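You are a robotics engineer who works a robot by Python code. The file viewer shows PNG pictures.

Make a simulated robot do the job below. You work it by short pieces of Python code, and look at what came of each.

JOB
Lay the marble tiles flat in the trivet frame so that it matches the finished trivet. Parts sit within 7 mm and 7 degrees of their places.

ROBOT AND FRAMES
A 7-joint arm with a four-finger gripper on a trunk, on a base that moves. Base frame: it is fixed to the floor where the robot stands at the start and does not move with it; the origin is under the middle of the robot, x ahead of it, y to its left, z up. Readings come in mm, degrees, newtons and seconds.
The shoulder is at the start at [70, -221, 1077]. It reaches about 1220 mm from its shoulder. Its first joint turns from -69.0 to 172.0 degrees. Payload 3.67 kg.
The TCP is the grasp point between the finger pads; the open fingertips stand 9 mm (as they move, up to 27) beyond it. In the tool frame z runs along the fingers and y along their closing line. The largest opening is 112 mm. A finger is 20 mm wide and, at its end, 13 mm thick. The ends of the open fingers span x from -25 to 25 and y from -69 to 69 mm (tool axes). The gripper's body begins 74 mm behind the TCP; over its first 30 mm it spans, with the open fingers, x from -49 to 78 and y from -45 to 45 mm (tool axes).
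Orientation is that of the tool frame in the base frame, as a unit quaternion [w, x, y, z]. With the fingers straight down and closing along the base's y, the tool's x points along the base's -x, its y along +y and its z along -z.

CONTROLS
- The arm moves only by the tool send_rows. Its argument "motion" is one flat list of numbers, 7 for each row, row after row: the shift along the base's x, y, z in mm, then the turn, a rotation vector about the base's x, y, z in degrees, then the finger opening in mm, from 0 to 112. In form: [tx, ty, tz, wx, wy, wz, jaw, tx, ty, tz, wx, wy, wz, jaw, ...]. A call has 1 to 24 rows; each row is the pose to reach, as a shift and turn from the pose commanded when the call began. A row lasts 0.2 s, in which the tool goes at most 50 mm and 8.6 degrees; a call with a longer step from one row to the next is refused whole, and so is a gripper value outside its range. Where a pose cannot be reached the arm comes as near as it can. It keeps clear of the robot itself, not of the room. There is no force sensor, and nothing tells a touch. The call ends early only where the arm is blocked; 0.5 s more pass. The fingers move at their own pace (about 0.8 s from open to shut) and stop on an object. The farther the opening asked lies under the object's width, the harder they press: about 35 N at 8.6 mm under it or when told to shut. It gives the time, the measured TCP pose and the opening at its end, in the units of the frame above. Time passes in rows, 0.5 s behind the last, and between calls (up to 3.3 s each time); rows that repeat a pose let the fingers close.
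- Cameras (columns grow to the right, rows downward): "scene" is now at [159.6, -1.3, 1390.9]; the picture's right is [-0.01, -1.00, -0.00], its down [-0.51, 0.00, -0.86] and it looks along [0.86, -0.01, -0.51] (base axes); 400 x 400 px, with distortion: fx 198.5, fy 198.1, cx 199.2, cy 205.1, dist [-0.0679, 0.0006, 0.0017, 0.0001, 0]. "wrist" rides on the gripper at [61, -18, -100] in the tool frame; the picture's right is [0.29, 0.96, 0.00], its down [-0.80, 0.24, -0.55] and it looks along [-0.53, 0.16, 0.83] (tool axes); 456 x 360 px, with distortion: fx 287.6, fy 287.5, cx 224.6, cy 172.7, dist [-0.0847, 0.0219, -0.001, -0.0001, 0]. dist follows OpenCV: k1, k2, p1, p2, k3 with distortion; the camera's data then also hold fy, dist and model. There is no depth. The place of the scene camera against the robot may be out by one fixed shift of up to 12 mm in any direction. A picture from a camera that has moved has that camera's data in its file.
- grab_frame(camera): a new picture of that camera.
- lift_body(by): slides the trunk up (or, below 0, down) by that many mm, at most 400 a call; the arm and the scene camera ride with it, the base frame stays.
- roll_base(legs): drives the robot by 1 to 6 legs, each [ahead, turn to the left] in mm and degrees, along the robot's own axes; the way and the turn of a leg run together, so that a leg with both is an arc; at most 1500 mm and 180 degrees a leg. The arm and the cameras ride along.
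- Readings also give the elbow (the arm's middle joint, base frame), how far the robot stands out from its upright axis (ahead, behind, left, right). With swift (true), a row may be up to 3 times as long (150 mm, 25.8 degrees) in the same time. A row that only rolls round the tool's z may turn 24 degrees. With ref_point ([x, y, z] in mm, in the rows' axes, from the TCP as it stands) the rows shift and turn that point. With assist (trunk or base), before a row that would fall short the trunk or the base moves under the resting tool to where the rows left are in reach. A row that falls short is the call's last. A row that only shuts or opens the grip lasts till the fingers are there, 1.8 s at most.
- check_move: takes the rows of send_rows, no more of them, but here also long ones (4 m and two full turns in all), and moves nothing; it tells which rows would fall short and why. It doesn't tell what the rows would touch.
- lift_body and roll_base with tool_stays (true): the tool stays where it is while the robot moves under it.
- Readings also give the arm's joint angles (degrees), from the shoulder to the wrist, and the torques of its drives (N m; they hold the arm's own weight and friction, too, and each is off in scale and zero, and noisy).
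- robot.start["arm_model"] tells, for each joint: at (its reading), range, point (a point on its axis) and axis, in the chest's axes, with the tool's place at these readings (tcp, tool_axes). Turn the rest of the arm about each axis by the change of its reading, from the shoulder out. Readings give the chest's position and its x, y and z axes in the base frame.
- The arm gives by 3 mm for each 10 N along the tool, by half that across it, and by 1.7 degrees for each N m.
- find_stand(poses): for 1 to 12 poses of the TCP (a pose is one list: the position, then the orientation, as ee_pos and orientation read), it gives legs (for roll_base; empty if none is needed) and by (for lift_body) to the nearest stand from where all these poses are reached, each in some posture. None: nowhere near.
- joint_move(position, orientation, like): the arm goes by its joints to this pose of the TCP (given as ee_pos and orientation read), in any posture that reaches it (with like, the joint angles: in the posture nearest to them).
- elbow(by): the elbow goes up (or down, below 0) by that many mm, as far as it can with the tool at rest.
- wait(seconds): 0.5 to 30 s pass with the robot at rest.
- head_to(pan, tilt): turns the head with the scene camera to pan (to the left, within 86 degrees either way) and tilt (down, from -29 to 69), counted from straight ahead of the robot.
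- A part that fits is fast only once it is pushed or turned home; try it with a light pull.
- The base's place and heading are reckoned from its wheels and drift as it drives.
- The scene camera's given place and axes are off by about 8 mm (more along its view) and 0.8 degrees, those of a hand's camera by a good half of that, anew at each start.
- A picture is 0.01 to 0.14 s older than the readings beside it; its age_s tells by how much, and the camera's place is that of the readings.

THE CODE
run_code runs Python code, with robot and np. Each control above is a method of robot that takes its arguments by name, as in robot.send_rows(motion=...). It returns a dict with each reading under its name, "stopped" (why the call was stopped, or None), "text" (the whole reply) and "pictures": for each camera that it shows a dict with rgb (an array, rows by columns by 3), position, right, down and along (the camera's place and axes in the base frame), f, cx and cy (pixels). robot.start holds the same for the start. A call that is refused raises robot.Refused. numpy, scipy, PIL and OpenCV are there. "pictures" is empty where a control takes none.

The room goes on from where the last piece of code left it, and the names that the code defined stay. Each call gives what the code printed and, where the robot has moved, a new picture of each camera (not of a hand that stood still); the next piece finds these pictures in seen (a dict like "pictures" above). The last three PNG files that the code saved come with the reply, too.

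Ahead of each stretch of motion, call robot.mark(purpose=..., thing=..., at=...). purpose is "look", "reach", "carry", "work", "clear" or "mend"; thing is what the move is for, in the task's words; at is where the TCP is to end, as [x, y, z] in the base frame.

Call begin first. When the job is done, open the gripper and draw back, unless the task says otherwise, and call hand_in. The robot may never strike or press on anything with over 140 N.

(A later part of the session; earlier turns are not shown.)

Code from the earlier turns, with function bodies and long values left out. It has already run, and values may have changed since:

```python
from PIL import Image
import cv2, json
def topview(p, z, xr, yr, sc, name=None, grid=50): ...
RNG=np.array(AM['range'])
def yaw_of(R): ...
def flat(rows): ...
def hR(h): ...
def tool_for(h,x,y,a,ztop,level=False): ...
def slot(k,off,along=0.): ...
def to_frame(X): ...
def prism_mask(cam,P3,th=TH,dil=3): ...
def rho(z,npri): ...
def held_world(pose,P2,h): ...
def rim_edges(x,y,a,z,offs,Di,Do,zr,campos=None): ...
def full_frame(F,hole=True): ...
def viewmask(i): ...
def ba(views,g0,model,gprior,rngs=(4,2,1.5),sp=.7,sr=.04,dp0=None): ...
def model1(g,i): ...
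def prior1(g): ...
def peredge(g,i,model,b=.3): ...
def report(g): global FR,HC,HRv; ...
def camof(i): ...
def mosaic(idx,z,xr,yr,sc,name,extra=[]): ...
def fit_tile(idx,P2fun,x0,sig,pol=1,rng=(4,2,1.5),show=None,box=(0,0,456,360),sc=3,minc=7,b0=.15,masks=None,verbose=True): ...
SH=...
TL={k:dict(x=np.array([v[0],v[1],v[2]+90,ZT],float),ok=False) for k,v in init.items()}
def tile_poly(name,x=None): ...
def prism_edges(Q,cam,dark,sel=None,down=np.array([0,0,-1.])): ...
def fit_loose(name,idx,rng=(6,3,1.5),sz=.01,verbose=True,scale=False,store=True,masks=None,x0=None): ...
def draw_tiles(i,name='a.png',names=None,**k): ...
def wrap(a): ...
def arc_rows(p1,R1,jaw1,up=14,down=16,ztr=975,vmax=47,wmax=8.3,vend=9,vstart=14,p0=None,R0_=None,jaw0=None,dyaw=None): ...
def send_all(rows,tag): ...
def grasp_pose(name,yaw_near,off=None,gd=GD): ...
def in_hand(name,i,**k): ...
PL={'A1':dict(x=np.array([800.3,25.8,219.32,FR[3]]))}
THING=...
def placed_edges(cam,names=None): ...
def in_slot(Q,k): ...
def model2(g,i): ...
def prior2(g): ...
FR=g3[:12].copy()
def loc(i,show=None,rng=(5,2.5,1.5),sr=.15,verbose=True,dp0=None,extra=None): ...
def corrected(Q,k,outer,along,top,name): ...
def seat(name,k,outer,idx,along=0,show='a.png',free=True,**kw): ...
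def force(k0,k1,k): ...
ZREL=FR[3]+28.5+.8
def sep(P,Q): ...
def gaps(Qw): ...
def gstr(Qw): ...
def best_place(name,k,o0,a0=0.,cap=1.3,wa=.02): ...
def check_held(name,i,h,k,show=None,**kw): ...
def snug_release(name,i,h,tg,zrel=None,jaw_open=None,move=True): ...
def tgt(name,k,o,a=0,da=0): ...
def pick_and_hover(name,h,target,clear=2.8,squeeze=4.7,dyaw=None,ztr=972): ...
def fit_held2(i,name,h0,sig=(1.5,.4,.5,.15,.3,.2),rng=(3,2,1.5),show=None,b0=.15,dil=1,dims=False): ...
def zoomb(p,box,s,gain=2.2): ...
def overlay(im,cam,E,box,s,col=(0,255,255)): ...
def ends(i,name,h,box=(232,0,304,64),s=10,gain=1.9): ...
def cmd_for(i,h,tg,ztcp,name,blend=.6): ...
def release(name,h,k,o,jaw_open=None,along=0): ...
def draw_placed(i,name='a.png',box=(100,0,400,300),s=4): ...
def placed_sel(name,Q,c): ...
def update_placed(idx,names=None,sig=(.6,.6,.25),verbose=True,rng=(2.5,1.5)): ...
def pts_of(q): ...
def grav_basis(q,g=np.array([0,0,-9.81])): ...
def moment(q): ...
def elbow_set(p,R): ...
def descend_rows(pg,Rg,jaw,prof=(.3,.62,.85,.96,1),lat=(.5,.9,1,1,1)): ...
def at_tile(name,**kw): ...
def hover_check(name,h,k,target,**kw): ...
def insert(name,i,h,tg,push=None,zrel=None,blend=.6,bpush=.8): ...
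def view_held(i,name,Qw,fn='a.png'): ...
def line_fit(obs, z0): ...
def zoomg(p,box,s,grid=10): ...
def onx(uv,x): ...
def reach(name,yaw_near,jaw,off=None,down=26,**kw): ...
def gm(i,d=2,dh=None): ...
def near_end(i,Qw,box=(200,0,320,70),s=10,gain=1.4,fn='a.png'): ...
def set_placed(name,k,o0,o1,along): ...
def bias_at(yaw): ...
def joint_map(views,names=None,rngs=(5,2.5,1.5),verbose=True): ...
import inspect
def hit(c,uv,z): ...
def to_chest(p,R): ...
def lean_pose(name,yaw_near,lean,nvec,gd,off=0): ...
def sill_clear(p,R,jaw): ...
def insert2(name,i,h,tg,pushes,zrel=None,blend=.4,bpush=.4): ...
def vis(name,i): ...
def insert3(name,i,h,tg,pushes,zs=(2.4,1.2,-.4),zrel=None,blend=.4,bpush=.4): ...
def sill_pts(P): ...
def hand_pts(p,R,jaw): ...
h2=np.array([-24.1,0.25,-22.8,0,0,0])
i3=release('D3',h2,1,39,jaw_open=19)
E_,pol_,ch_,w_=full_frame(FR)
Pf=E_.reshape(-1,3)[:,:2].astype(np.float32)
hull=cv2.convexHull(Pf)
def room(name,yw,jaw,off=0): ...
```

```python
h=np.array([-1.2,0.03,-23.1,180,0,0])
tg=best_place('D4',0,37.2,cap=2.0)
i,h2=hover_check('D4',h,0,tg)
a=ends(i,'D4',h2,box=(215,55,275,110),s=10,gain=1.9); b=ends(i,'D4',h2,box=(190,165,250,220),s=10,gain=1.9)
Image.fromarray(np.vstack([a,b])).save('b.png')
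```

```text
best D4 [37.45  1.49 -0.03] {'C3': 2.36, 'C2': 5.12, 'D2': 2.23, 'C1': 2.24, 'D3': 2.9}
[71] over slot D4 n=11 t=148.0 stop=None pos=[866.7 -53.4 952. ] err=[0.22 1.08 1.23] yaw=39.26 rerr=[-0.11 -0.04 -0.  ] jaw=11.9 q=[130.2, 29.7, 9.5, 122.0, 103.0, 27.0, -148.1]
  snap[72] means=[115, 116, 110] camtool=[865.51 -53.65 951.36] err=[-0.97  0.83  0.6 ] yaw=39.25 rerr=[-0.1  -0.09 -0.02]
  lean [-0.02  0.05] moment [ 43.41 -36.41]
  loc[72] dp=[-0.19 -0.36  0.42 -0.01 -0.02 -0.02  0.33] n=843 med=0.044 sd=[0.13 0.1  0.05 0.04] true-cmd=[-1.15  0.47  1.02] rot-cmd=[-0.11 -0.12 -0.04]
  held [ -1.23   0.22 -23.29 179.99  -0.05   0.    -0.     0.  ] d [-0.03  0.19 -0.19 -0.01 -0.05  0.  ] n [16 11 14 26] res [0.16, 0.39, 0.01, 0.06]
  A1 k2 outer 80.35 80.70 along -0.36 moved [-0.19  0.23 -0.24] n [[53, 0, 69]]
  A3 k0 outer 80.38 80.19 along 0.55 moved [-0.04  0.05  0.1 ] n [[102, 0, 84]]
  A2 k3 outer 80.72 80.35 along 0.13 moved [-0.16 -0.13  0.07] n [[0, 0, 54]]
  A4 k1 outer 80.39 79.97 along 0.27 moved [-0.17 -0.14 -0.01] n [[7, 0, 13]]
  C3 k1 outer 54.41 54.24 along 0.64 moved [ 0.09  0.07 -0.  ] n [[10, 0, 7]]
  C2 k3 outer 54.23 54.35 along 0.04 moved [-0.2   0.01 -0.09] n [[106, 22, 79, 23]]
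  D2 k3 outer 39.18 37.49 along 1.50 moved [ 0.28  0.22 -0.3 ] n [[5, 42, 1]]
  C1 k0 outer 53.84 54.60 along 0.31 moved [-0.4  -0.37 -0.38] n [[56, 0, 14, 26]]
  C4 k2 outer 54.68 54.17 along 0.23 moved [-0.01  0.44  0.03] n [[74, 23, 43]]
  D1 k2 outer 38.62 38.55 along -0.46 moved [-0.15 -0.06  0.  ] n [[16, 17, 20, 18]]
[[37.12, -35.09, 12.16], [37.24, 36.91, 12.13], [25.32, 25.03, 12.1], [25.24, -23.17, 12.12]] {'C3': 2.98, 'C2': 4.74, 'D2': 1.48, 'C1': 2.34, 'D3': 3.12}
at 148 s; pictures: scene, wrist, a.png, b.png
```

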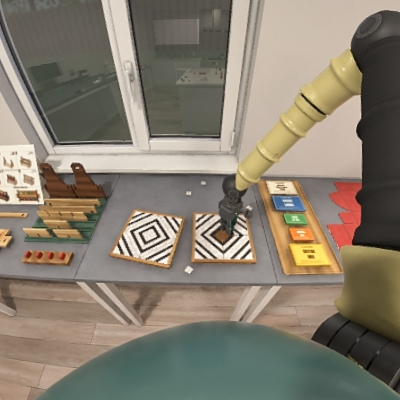

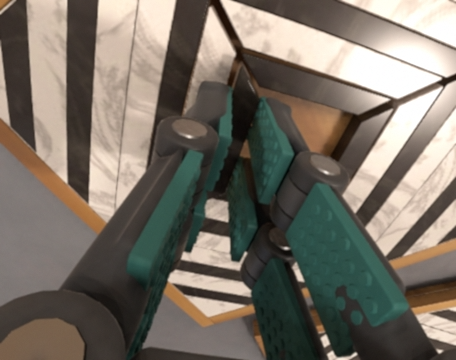

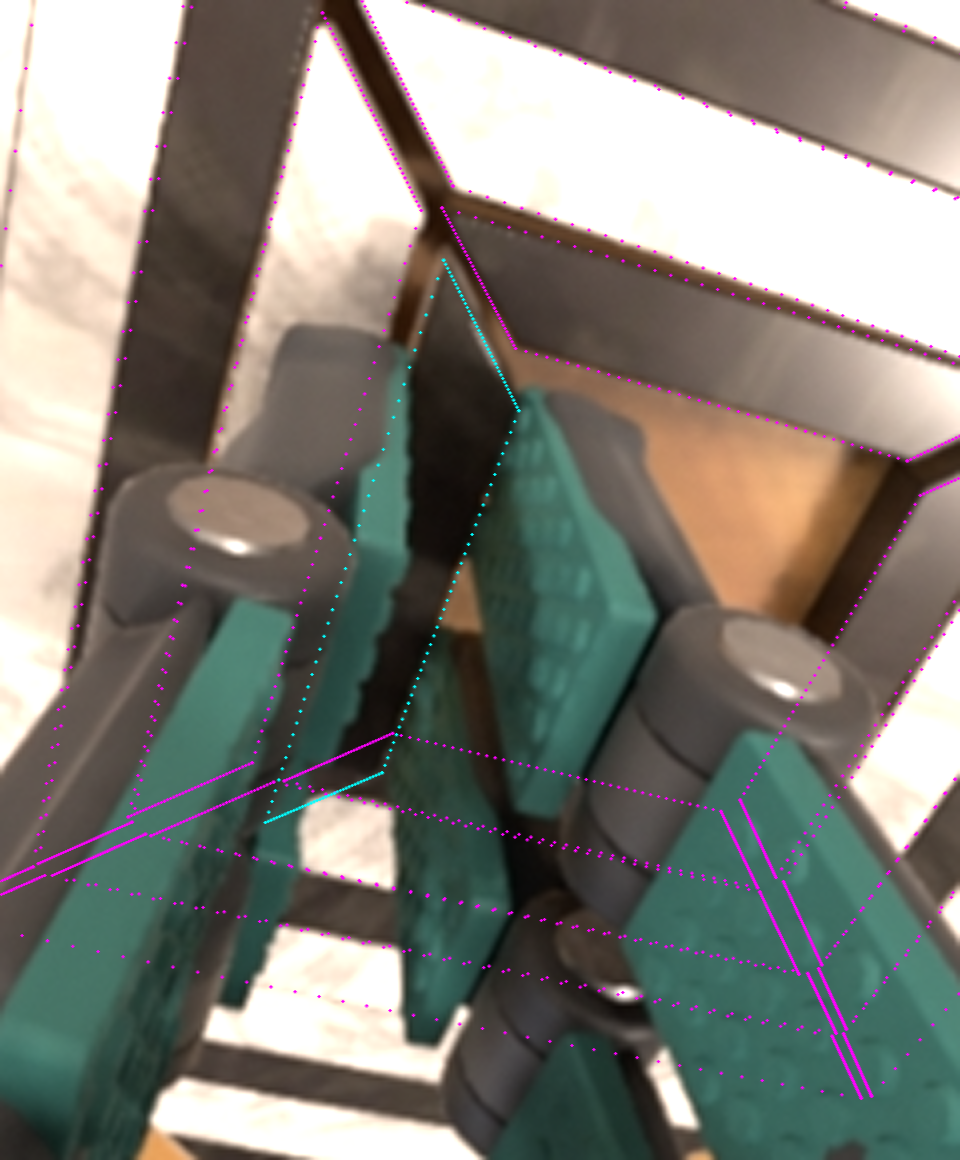

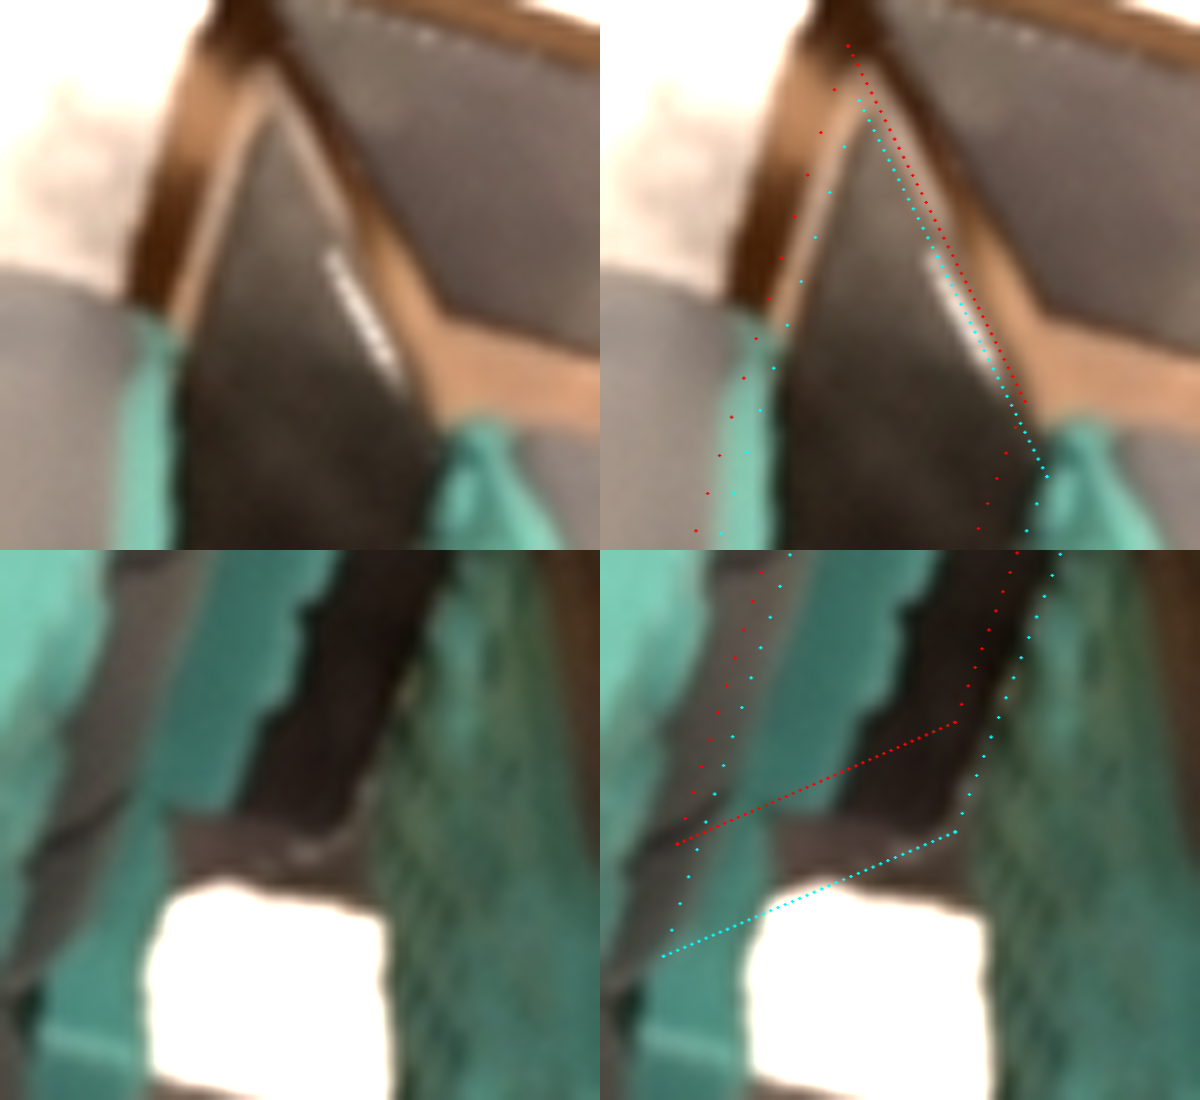

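```python
h2=np.array([-1.1,0.1,-23.2,180,0,0])
tg=best_place('D4',0,37.4,cap=2.0)
i2=insert('D4',i,h2,tg,push=tgt('D4',0,39.7,0.6),blend=.4,bpush=.4)
pose=loc(i2); Qw=held_world(pose,SH['D'],h2); print(in_slot(Qw,0).round(2).tolist(),gstr(Qw)); view_held(i2,'D4',Qw)
```

```text
best D4 [37.45  1.8  -0.29] {'C3': 2.35, 'C2': 5.6, 'D2': 2.2, 'C1': 2.2, 'D3': 2.74}
  insert [[0.75, 0.31, -1.09], [0.75, 0.31, -3.09], [0.75, 0.31, -5.99], [1.25, -2.2, -5.99]]
[72] in D4 n=4 t=149.1 stop=None pos=[869.1 -55.5 945.4] err=[1.37 1.17 0.63] yaw=39.26 rerr=[-0.11 -0.04 -0.06] jaw=11.9 q=[129.7, 29.3, 9.0, 121.7, 103.0, 26.2, -148.3]
  snap[73] means=[103, 125, 110] camtool=[866.17 -55.96 945.49] err=[-1.56  0.72  0.71] yaw=39.41 rerr=[-0.11  0.02  0.08]
  loc[73] dp=[ 0.33 -0.31 -0.03 -0.01 -0.15 -0.21  0.34] n=810 med=0.046 sd=[0.14 0.1  0.05 0.04] true-cmd=[-1.23  0.41  0.69] rot-cmd=[-0.11 -0.13 -0.12]
[[39.5, -35.74, 5.89], [39.62, 36.26, 5.93], [27.7, 24.38, 5.89], [27.62, -23.82, 5.87]] {'C3': 4.82, 'C2': 4.59, 'D2': 2.66, 'C1': -0.04, 'D3': 5.27}
at 149 s; pictures: scene, wrist, a.png
```

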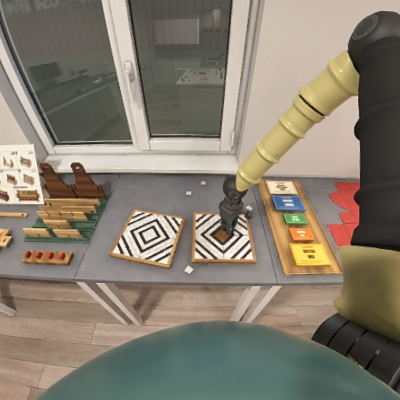

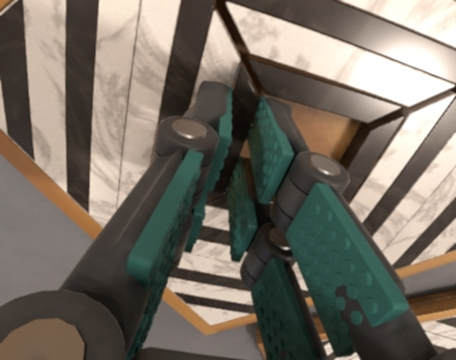

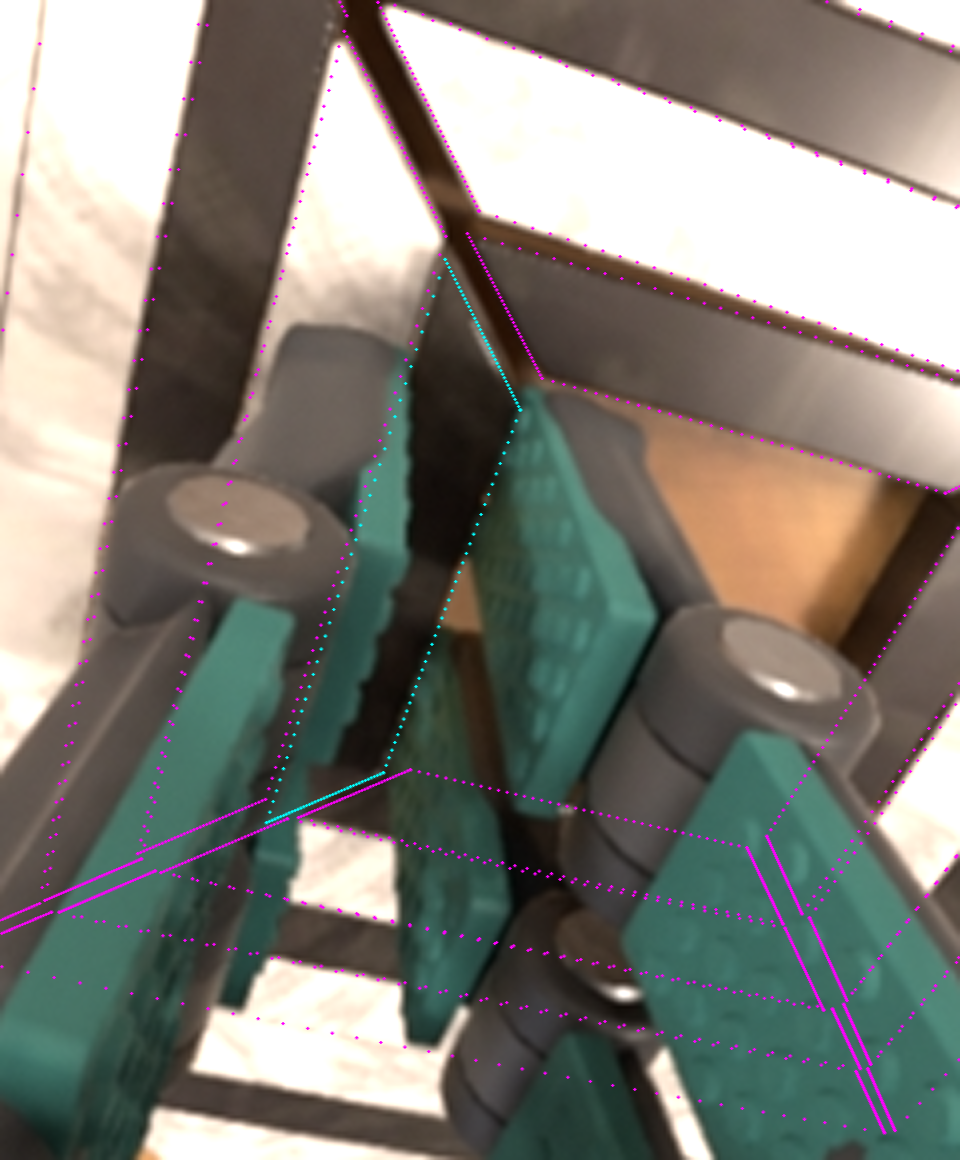

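```python
i3=release('D4',h2,0,39.6,jaw_open=19); update_placed([i3],['D4','D3','D1','D2'],sig=(1,1,.4),rng=(3,2,1.5)); draw_placed(i3)
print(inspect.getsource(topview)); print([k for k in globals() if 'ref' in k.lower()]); print(SH['E'])
```

```text
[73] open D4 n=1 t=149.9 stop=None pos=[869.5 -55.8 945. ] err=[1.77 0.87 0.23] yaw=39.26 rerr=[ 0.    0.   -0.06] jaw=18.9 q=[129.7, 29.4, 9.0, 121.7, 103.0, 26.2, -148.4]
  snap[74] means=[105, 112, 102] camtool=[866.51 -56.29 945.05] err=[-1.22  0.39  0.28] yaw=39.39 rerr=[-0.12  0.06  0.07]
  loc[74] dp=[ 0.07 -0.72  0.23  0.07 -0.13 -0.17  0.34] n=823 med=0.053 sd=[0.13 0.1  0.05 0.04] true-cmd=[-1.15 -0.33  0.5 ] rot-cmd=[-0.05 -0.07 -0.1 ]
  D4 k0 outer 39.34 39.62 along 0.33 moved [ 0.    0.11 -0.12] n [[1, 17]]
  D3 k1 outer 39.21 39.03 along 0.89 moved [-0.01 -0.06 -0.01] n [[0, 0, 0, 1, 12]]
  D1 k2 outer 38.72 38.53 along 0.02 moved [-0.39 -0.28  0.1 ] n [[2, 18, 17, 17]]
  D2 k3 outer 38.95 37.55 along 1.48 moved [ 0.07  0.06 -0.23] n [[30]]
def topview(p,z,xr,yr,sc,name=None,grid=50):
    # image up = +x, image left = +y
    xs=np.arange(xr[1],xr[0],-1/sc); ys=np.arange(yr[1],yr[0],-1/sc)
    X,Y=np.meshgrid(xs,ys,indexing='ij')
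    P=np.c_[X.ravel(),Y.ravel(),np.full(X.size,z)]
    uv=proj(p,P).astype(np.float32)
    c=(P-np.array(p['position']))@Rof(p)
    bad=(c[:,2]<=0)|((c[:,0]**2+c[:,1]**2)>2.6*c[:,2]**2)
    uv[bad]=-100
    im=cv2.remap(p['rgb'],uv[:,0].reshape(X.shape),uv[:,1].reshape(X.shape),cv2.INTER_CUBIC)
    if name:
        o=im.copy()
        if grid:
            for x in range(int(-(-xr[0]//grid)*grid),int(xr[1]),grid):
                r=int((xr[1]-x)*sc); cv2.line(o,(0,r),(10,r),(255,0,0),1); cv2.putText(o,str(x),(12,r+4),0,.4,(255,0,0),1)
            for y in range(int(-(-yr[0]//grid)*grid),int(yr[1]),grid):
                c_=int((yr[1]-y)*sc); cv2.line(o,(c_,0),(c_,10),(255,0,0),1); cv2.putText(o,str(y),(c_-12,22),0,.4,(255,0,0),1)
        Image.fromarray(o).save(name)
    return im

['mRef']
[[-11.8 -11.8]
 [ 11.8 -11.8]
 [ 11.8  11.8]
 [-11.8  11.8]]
at 150 s; pictures: scene, wrist, a.png
```

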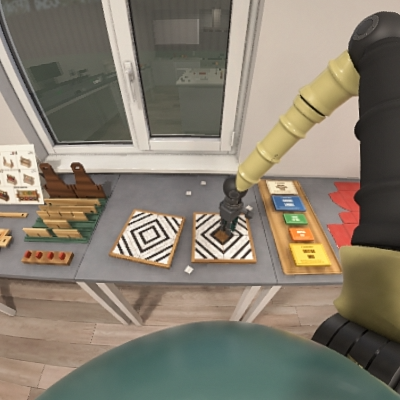

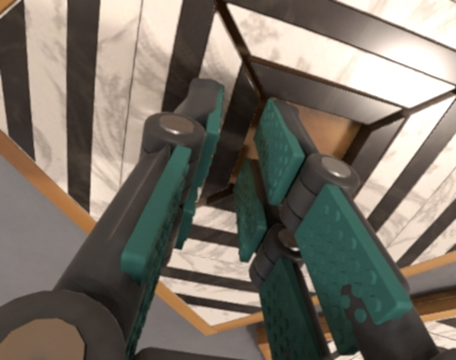

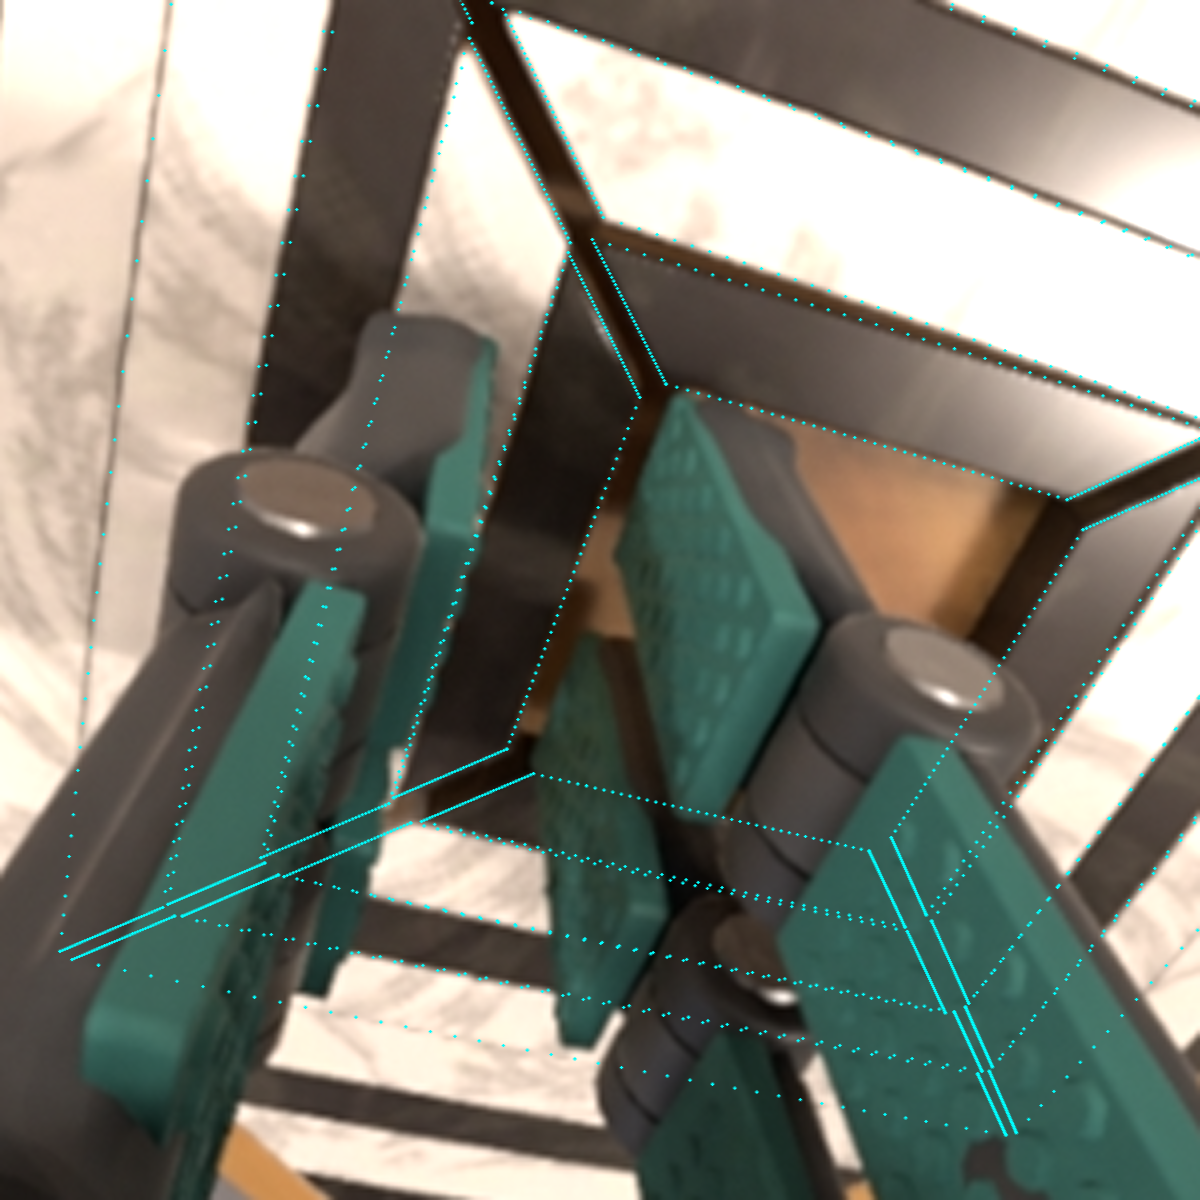

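```python
ims=[topview(camof(k_),FR[3],(720,1000),(110,390),2.6) for k_ in (0,1)]
Image.fromarray(np.hstack(ims)).save('a.png')
for n_ in ('D1','D2','D3','D4'): print(n_,PL[n_]['k'],in_slot(PL[n_]['Q'],PL[n_]['k'])[:,:2].round(1).tolist())
```

```text
D1 2 [[38.7, -36.0], [38.5, 36.0], [26.7, 24.1], [26.8, -24.1]]
D2 3 [[39.0, -34.5], [37.5, 37.5], [25.9, 25.3], [26.8, -22.8]]
D3 1 [[39.2, -35.1], [39.0, 36.9], [27.2, 25.0], [27.3, -23.2]]
D4 0 [[39.3, -35.7], [39.6, 36.3], [27.7, 24.5], [27.5, -23.7]]
at 150 s; pictures: a.png
```

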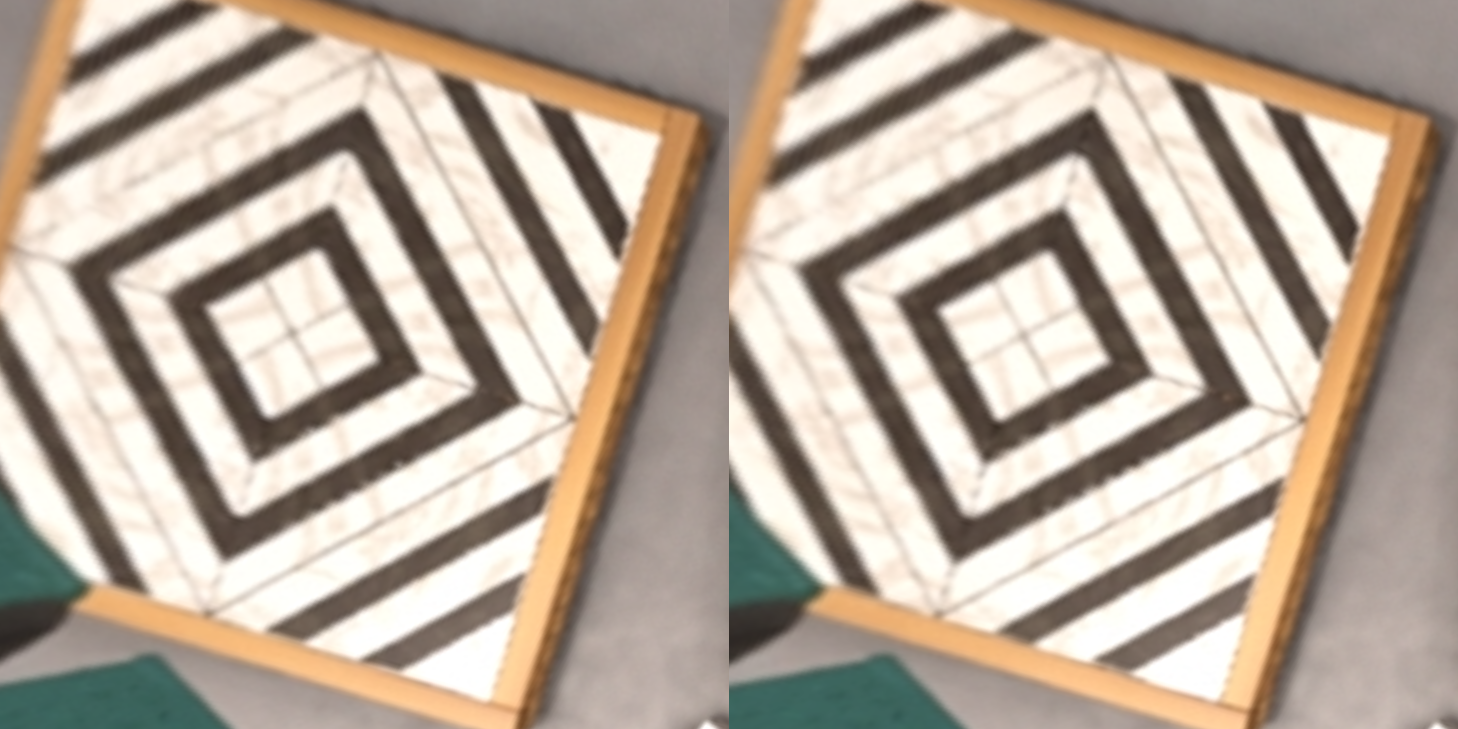

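```python
def sq(u,v,a_=129.3): 
    x_,y_,_=slot(0,u,v); return (x_,y_,a_)
TL['E1']['x'][:3]=[1125.2,98.1,83.6]
i,h=reach('E1',-7,31)
```

```text
[74] at E1 n=10 t=152.5 stop=None pos=[1127.    98.6  931.4] err=[1.3 1.4 0.7] yaw=-6.54 rerr=[-0.11  0.12 -0.14] jaw=30.8 q=[110.3, 17.1, 25.4, 77.2, 135.3, 44.9, -132.0]
  snap[75] means=[107, 113, 106] camtool=[1125.24   99.3   930.51] err=[-0.46  2.1  -0.19] yaw=-6.43 rerr=[-0.03  0.17 -0.03]
  lean [-0.01  0.02] moment [ 59.07 -27.57]
  expected [ -0.16   1.17 -22.41   0.03   0.     0.  ]
  held [  0.02   0.11 -22.21  -0.77   0.    -0.     0.     0.  ] d [ 0.19 -1.06  0.2  -0.8   0.   -0.  ] n [37 44  0 40] res [0.0, -0.05, -0.05]
at 152 s; pictures: scene, wrist, a.png
```

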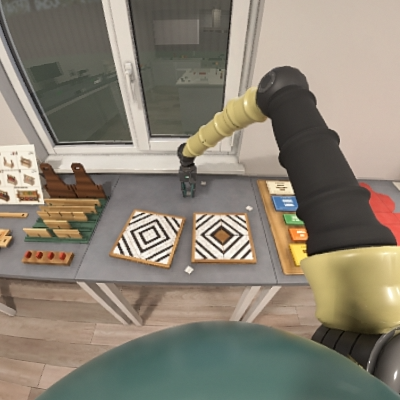

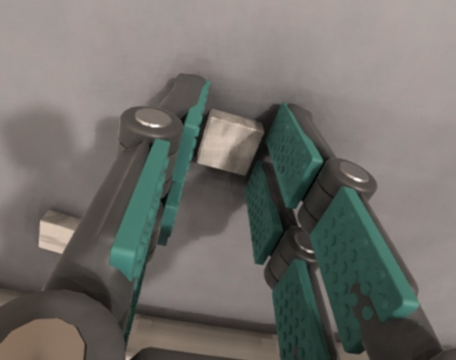

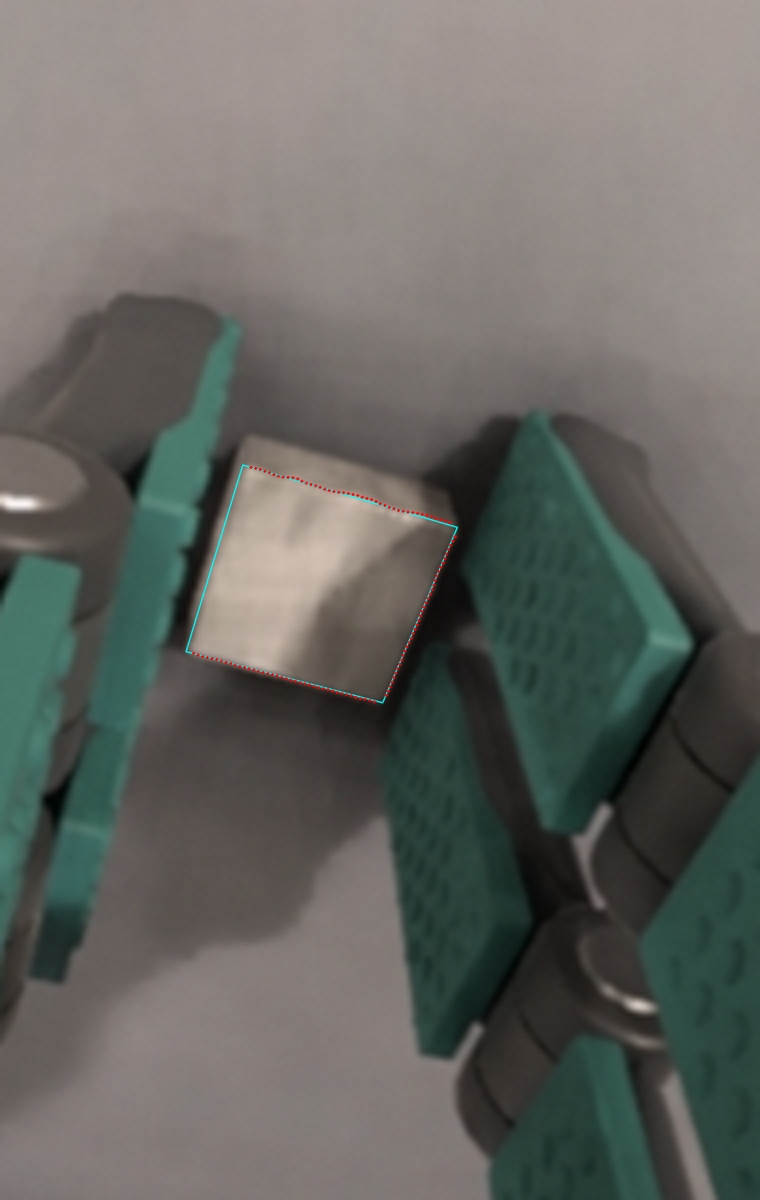

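```python
h=np.array([0.0,0.03,-22.2,0,0,0])
tg=sq(13.0,-11.5)
i,h2=hover_check('E1',h,0,tg,clear=3.0)
```

```text
[75] over slot E1 n=12 t=155.6 stop=None pos=[845.5 -46.9 951.1] err=[-0.43  0.98  1.03] yaw=-50.41 rerr=[ 0.1  -0.05  0.29] jaw=23.7 q=[131.7, 11.3, -2.1, 124.6, 137.6, 8.7, -84.3]
  snap[76] means=[108, 114, 112] camtool=[844.56 -46.94 950.48] err=[-1.37  0.94  0.42] yaw=-50.45 rerr=[0.13 0.04 0.25]
  lean [-0.01  0.03] moment [ 44.43 -28.65]
  loc[76] dp=[ 0.44  0.    1.06 -0.04 -0.07 -0.17  0.34] n=747 med=0.050 sd=[0.1  0.14 0.05 0.04] true-cmd=[-0.93  0.94  1.48] rot-cmd=[ 0.09 -0.03  0.08]
  held [ -0.45   0.17 -22.08  -0.     0.06  -0.     0.     0.  ] d [-0.45  0.14  0.12 -0.    0.06 -0.  ] n [11 35  0 31] res [0.08, -0.32, -0.07]
  A3 k0 outer 80.30 80.31 along 0.31 moved [-0.18 -0.16 -0.07] n [[23, 0, 24, 11]]
  A2 k3 outer 80.79 80.38 along 0.32 moved [ 0.07 -0.18  0.01] n [[99, 12, 93]]
  A4 k1 outer 80.17 80.03 along 0.26 moved [-0.07 -0.05 -0.1 ] n [[59, 0, 76]]
  C3 k1 outer 54.20 54.18 along 1.06 moved [-0.37  0.25 -0.09] n [[68, 25, 50]]
  C2 k3 outer 54.42 54.61 along 0.04 moved [-0.17 -0.14 -0.04] n [[54, 0, 35]]
  D2 k3 outer 39.21 37.77 along 1.44 moved [-0.21 -0.12  0.03] n [[0, 12, 1]]
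  C1 k0 outer 54.03 54.77 along 0.31 moved [ 0.11 -0.14  0.  ] n [[23, 0, 17]]
  C4 k2 outer 54.49 53.94 along 0.29 moved [ 0.09 -0.2   0.02] n [[38, 0, 78, 25]]
  D1 k2 outer 38.75 38.49 along 0.03 moved [ 0.   -0.    0.06] n [[0, 5]]
  D3 k1 outer 38.98 38.79 along 0.74 moved [-0.09 -0.27  0.02] n [[14, 17, 22, 18]]
[[24.82, 0.1, 13.11], [1.22, 0.07, 13.11], [1.26, -23.53, 13.08], [24.86, -23.5, 13.08]] {'D2': 2.62, 'D4': 2.63}
at 156 s; pictures: scene, wrist, a.png
```

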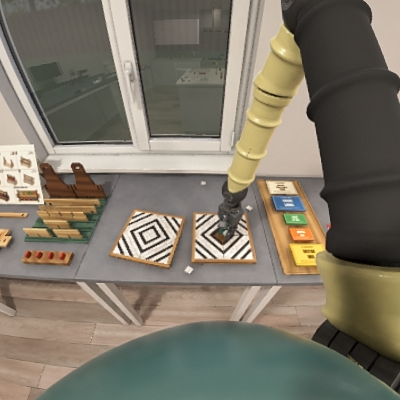

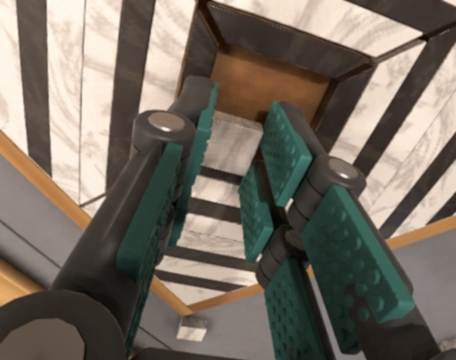

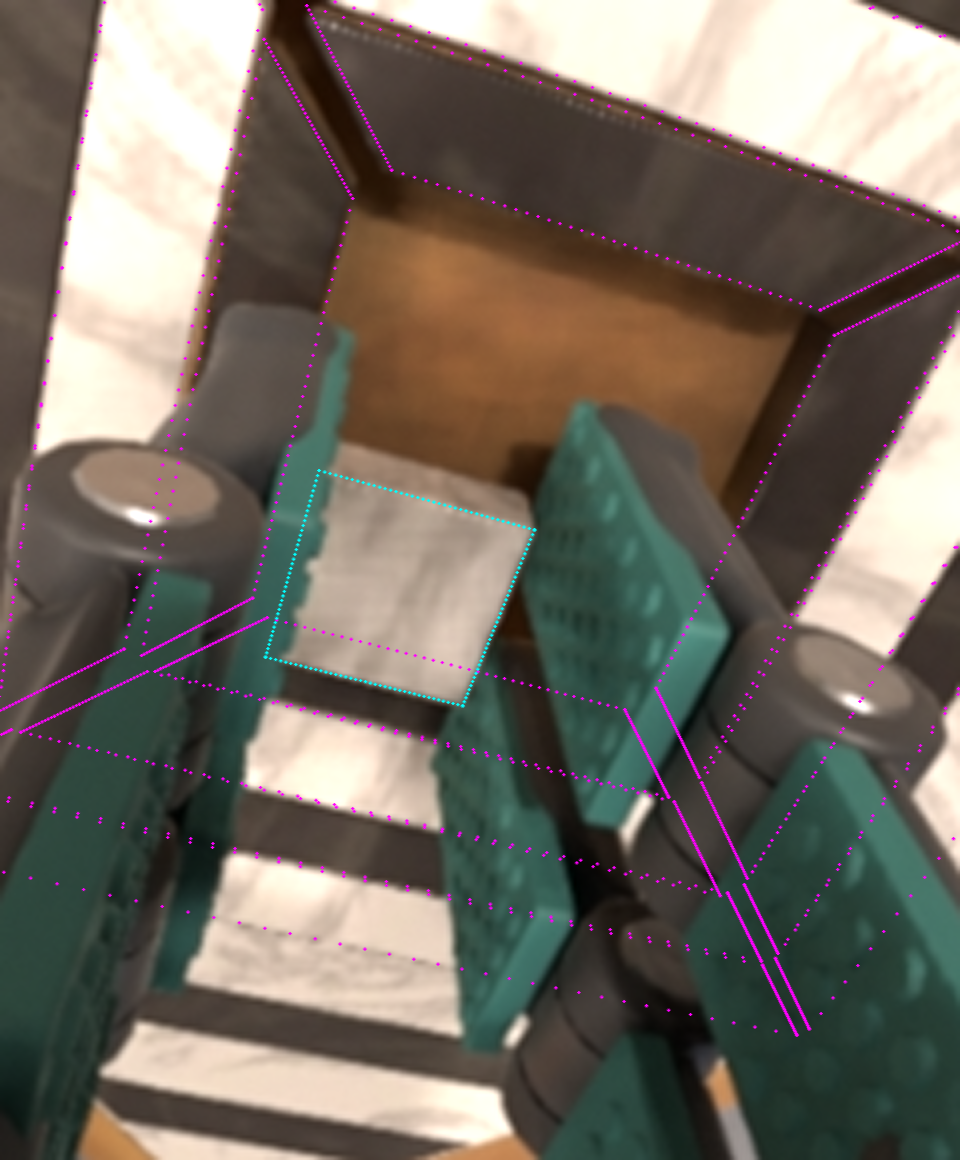

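```python
i2=insert('E1',i,h2,sq(13.2,-11.9),push=sq(14.6,-13.6),zrel=ZREL+.3,blend=.4,bpush=.4)
h3,Qw=check_held('E1',i2,h2,0); view_held(i2,'E1',Qw)
```

```text
insert [[-0.16, -0.11, -1.79], [-0.16, -0.11, -3.79], [-0.16, -0.11, -5.27], [-0.59, -2.27, -5.27]]
[76] in E1 n=4 t=156.7 stop=None pos=[845.8 -48.1 945.9] err=[0.46 2.05 1.1 ] yaw=-50.41 rerr=[ 0.1  -0.05  0.33] jaw=23.7 q=[131.0, 11.2, -2.3, 124.5, 137.3, 8.0, -84.1]
  snap[77] means=[113, 120, 114] camtool=[843.66 -48.62 944.72] err=[-1.67  1.53 -0.08] yaw=-50.47 rerr=[0.15 0.2  0.28]
  loc[77] dp=[ 0.21 -0.23  0.74 -0.11 -0.16 -0.11  0.34] n=742 med=0.057 sd=[0.1  0.14 0.05 0.04] true-cmd=[-1.46  1.29  0.67] rot-cmd=[0.05 0.04 0.17]
  held [ -0.37   0.22 -21.96  -0.     0.11  -0.     0.     0.  ] d [ 0.09  0.05  0.12  0.    0.06 -0.  ] n [11 37  0 32] res [0.04, -0.25, -0.05]
[[25.5, -2.05, 7.16], [1.9, -2.1, 7.14], [1.95, -25.7, 7.13], [25.55, -25.65, 7.16]] {'D2': 0.46, 'D4': 1.94} tcp z 945.47
at 157 s; pictures: scene, wrist, a.png
```

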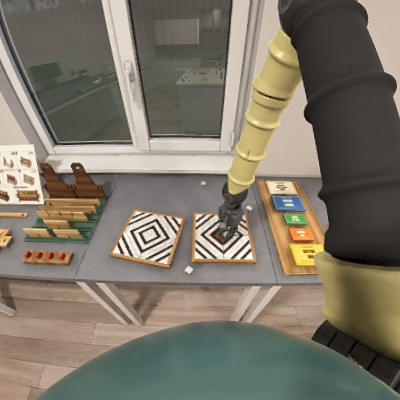

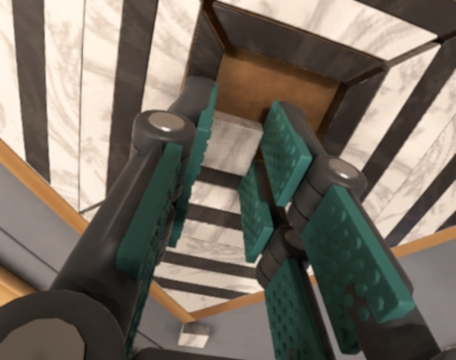

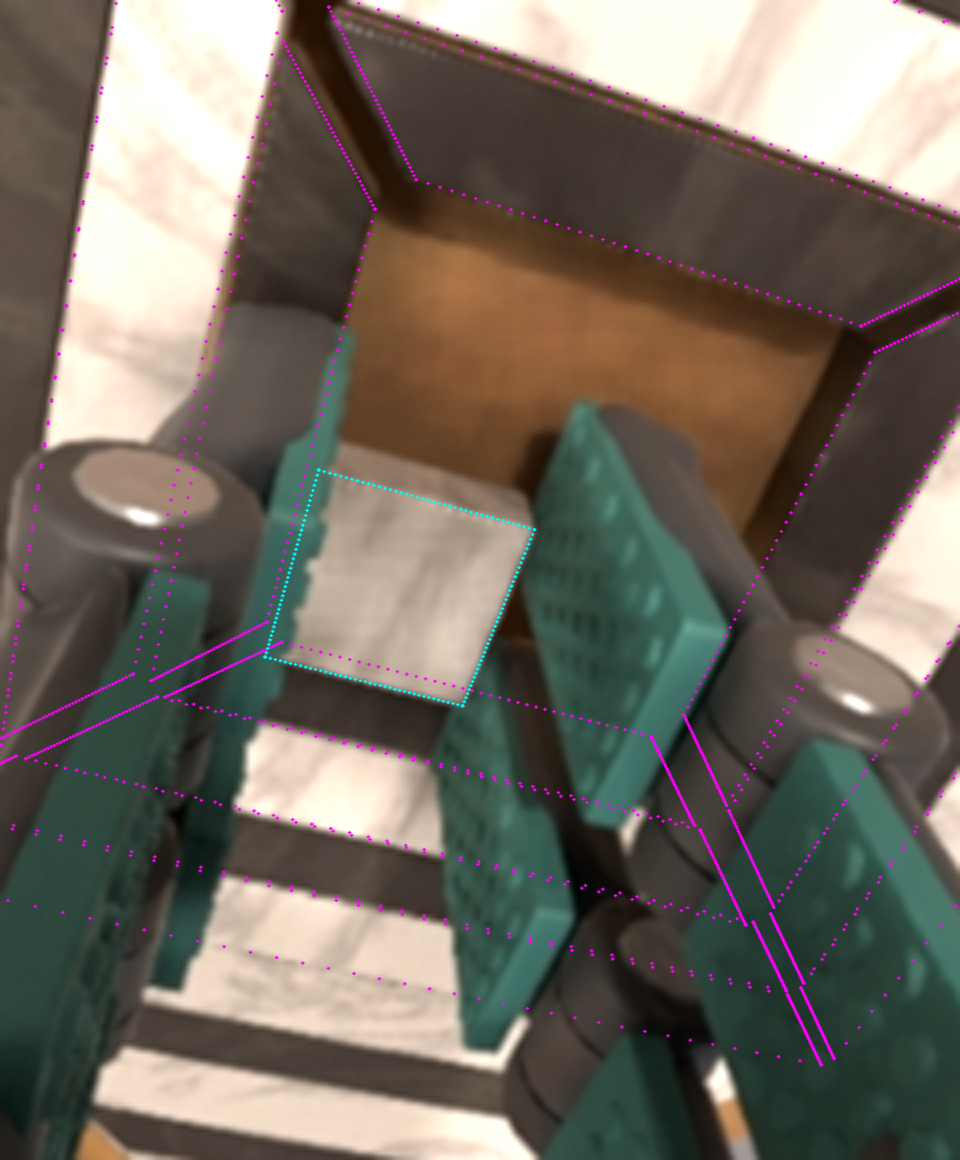

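```python
def sqinfo(n_):
    Qs=in_slot(PL[n_]['Q'],0); print(' ',n_,'centre',Qs[:,:2].mean(0).round(2),'angle',round((PL[n_]['x'][2]-FR[2]+45)%90-45,2))
i3=release('E1',h2,0,25,jaw_open=31); update_placed([i3],['E1','D2','D4'],sig=(1.5,1.5,.6),rng=(4,2,1.5)); sqinfo('E1'); draw_placed(i3)
```

```text
[77] open E1 n=1 t=157.8 stop=None pos=[845.5 -48.5 946.3] err=[0.16 1.65 1.5 ] yaw=-50.41 rerr=[0.15 0.05 0.33] jaw=30.3 q=[131.1, 11.3, -2.4, 124.5, 137.2, 8.0, -84.0]
  snap[78] means=[120, 123, 114] camtool=[843.43 -49.13 945.21] err=[-1.91  1.03  0.41] yaw=-50.48 rerr=[0.16 0.21 0.26]
  loc[78] dp=[-0.08 -0.24  0.86 -0.06 -0.17 -0.1   0.33] n=748 med=0.054 sd=[0.1  0.14 0.05 0.04] true-cmd=[-1.99  0.78  1.27] rot-cmd=[0.1  0.04 0.17]
  E1 k0 outer 25.52 1.92 along -2.32 moved [-0.22 -0.19  0.39] n [[21, 25, 0, 21]]
  D2 k3 outer 39.30 38.25 along 0.97 moved [-0.5   0.16 -0.31] n [[0, 28, 5]]
  D4 k0 outer 39.54 39.79 along 0.33 moved [ 0.12 -0.15  0.03] n [[0, 4, 22]]
  E1 centre [ 13.82 -14.12] angle 0.51
at 158 s; pictures: scene, wrist, a.png
```

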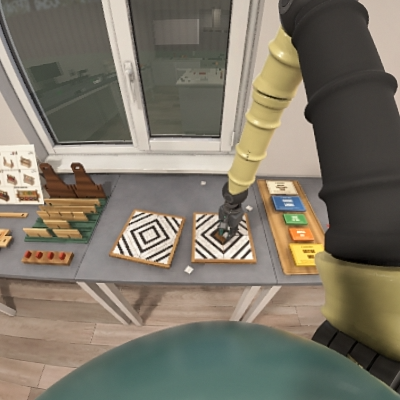

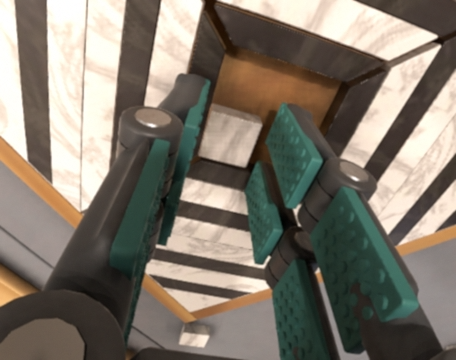

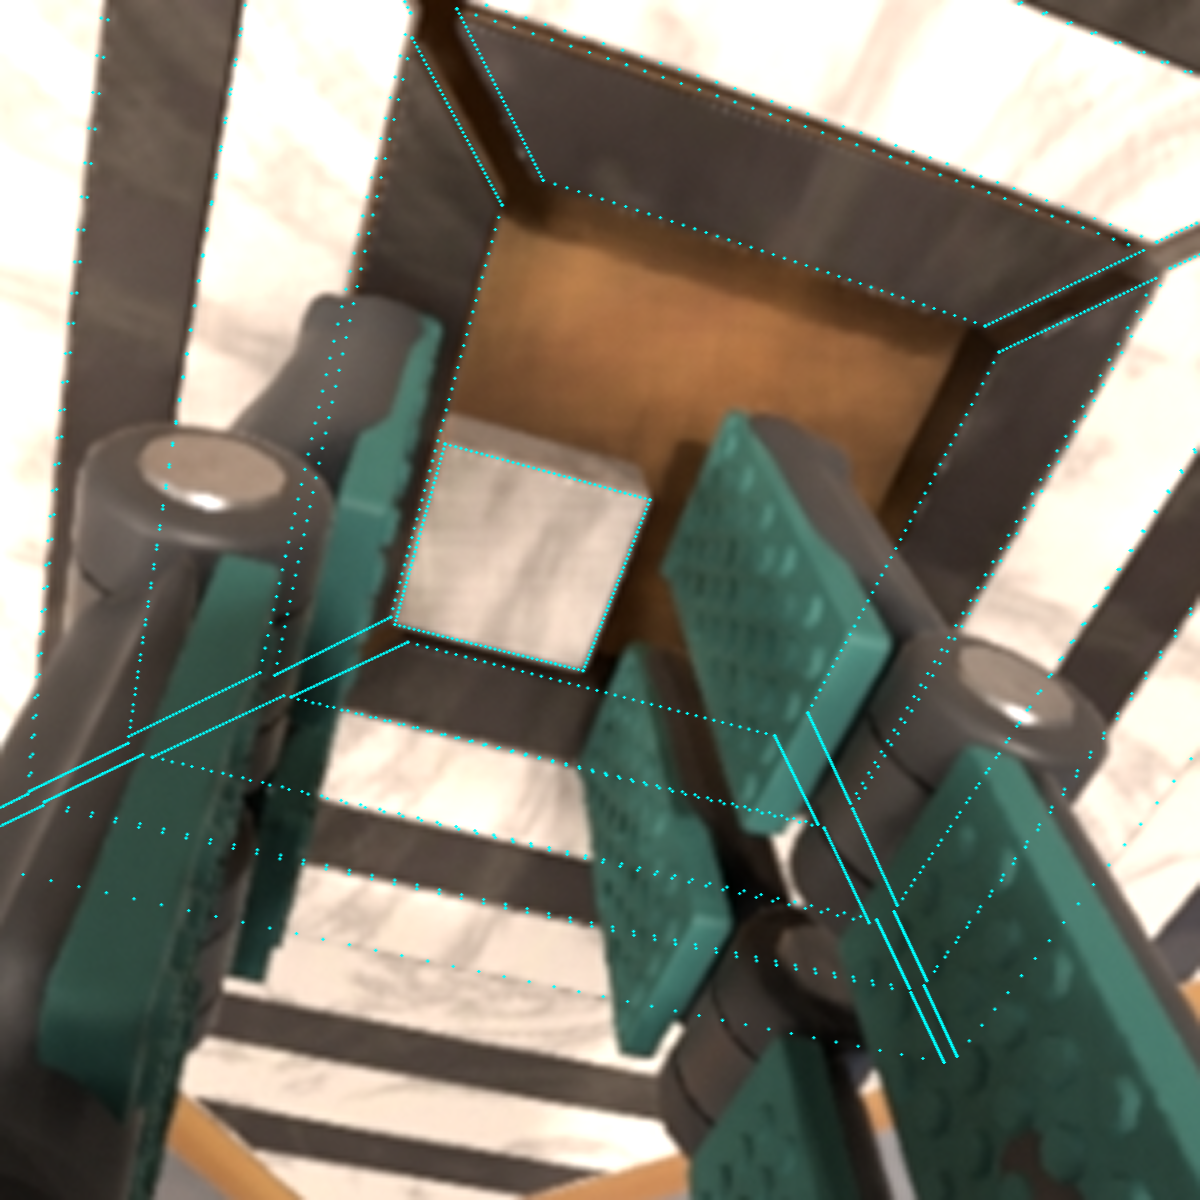

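```python
def reach2(name,yaw_near,jaw,off=None,gd=3.4,down=26,vend=5,**kw):
    pg,Rg=grasp_pose(name,yaw_near,off=off,gd=gd); pg=pg-bias_at(yaw_of(Rg))*[1,1,0]
    rows=arc_rows(pg,Rg,jaw,down=down,vend=vend,**kw)
    t=robot.check_move(motion=flat(rows))['text']; assert t.startswith('every row'),t
    robot.mark(purpose="reach",thing=THING[name[0]],at=[float(v) for v in pg])
    r=send_all(rows,'at '+name)
    return at_tile(name)
i,h=reach2('E3',-49,31)
```

```text
[78] at E3 n=8 t=159.8 stop=None pos=[1000.7 -190.6  930.8] err=[ 1.25 -0.02 -0.9 ] yaw=-48.77 rerr=[-0.1   0.05  0.14] jaw=30.3 q=[126.8, 32.4, 0.1, 101.7, 136.0, 27.6, -104.6]
  snap[79] means=[114, 115, 112] camtool=[ 999.65 -189.55  930.45] err=[ 0.2   1.04 -1.25] yaw=-48.64 rerr=[0.02 0.04 0.27]
  lean [-0.02  0.03] moment [ 47.  -43.5]
  expected [  0.39  -0.73 -22.29  -0.33   0.     0.  ]
  held [  1.14  -0.28 -22.05  -0.51   0.01   0.     0.     0.  ] d [ 0.75  0.45  0.24 -0.18  0.01  0.  ] n [37 44  0 40] res [0.01, -0.14, -0.04]
at 160 s; pictures: scene, wrist, a.png
```

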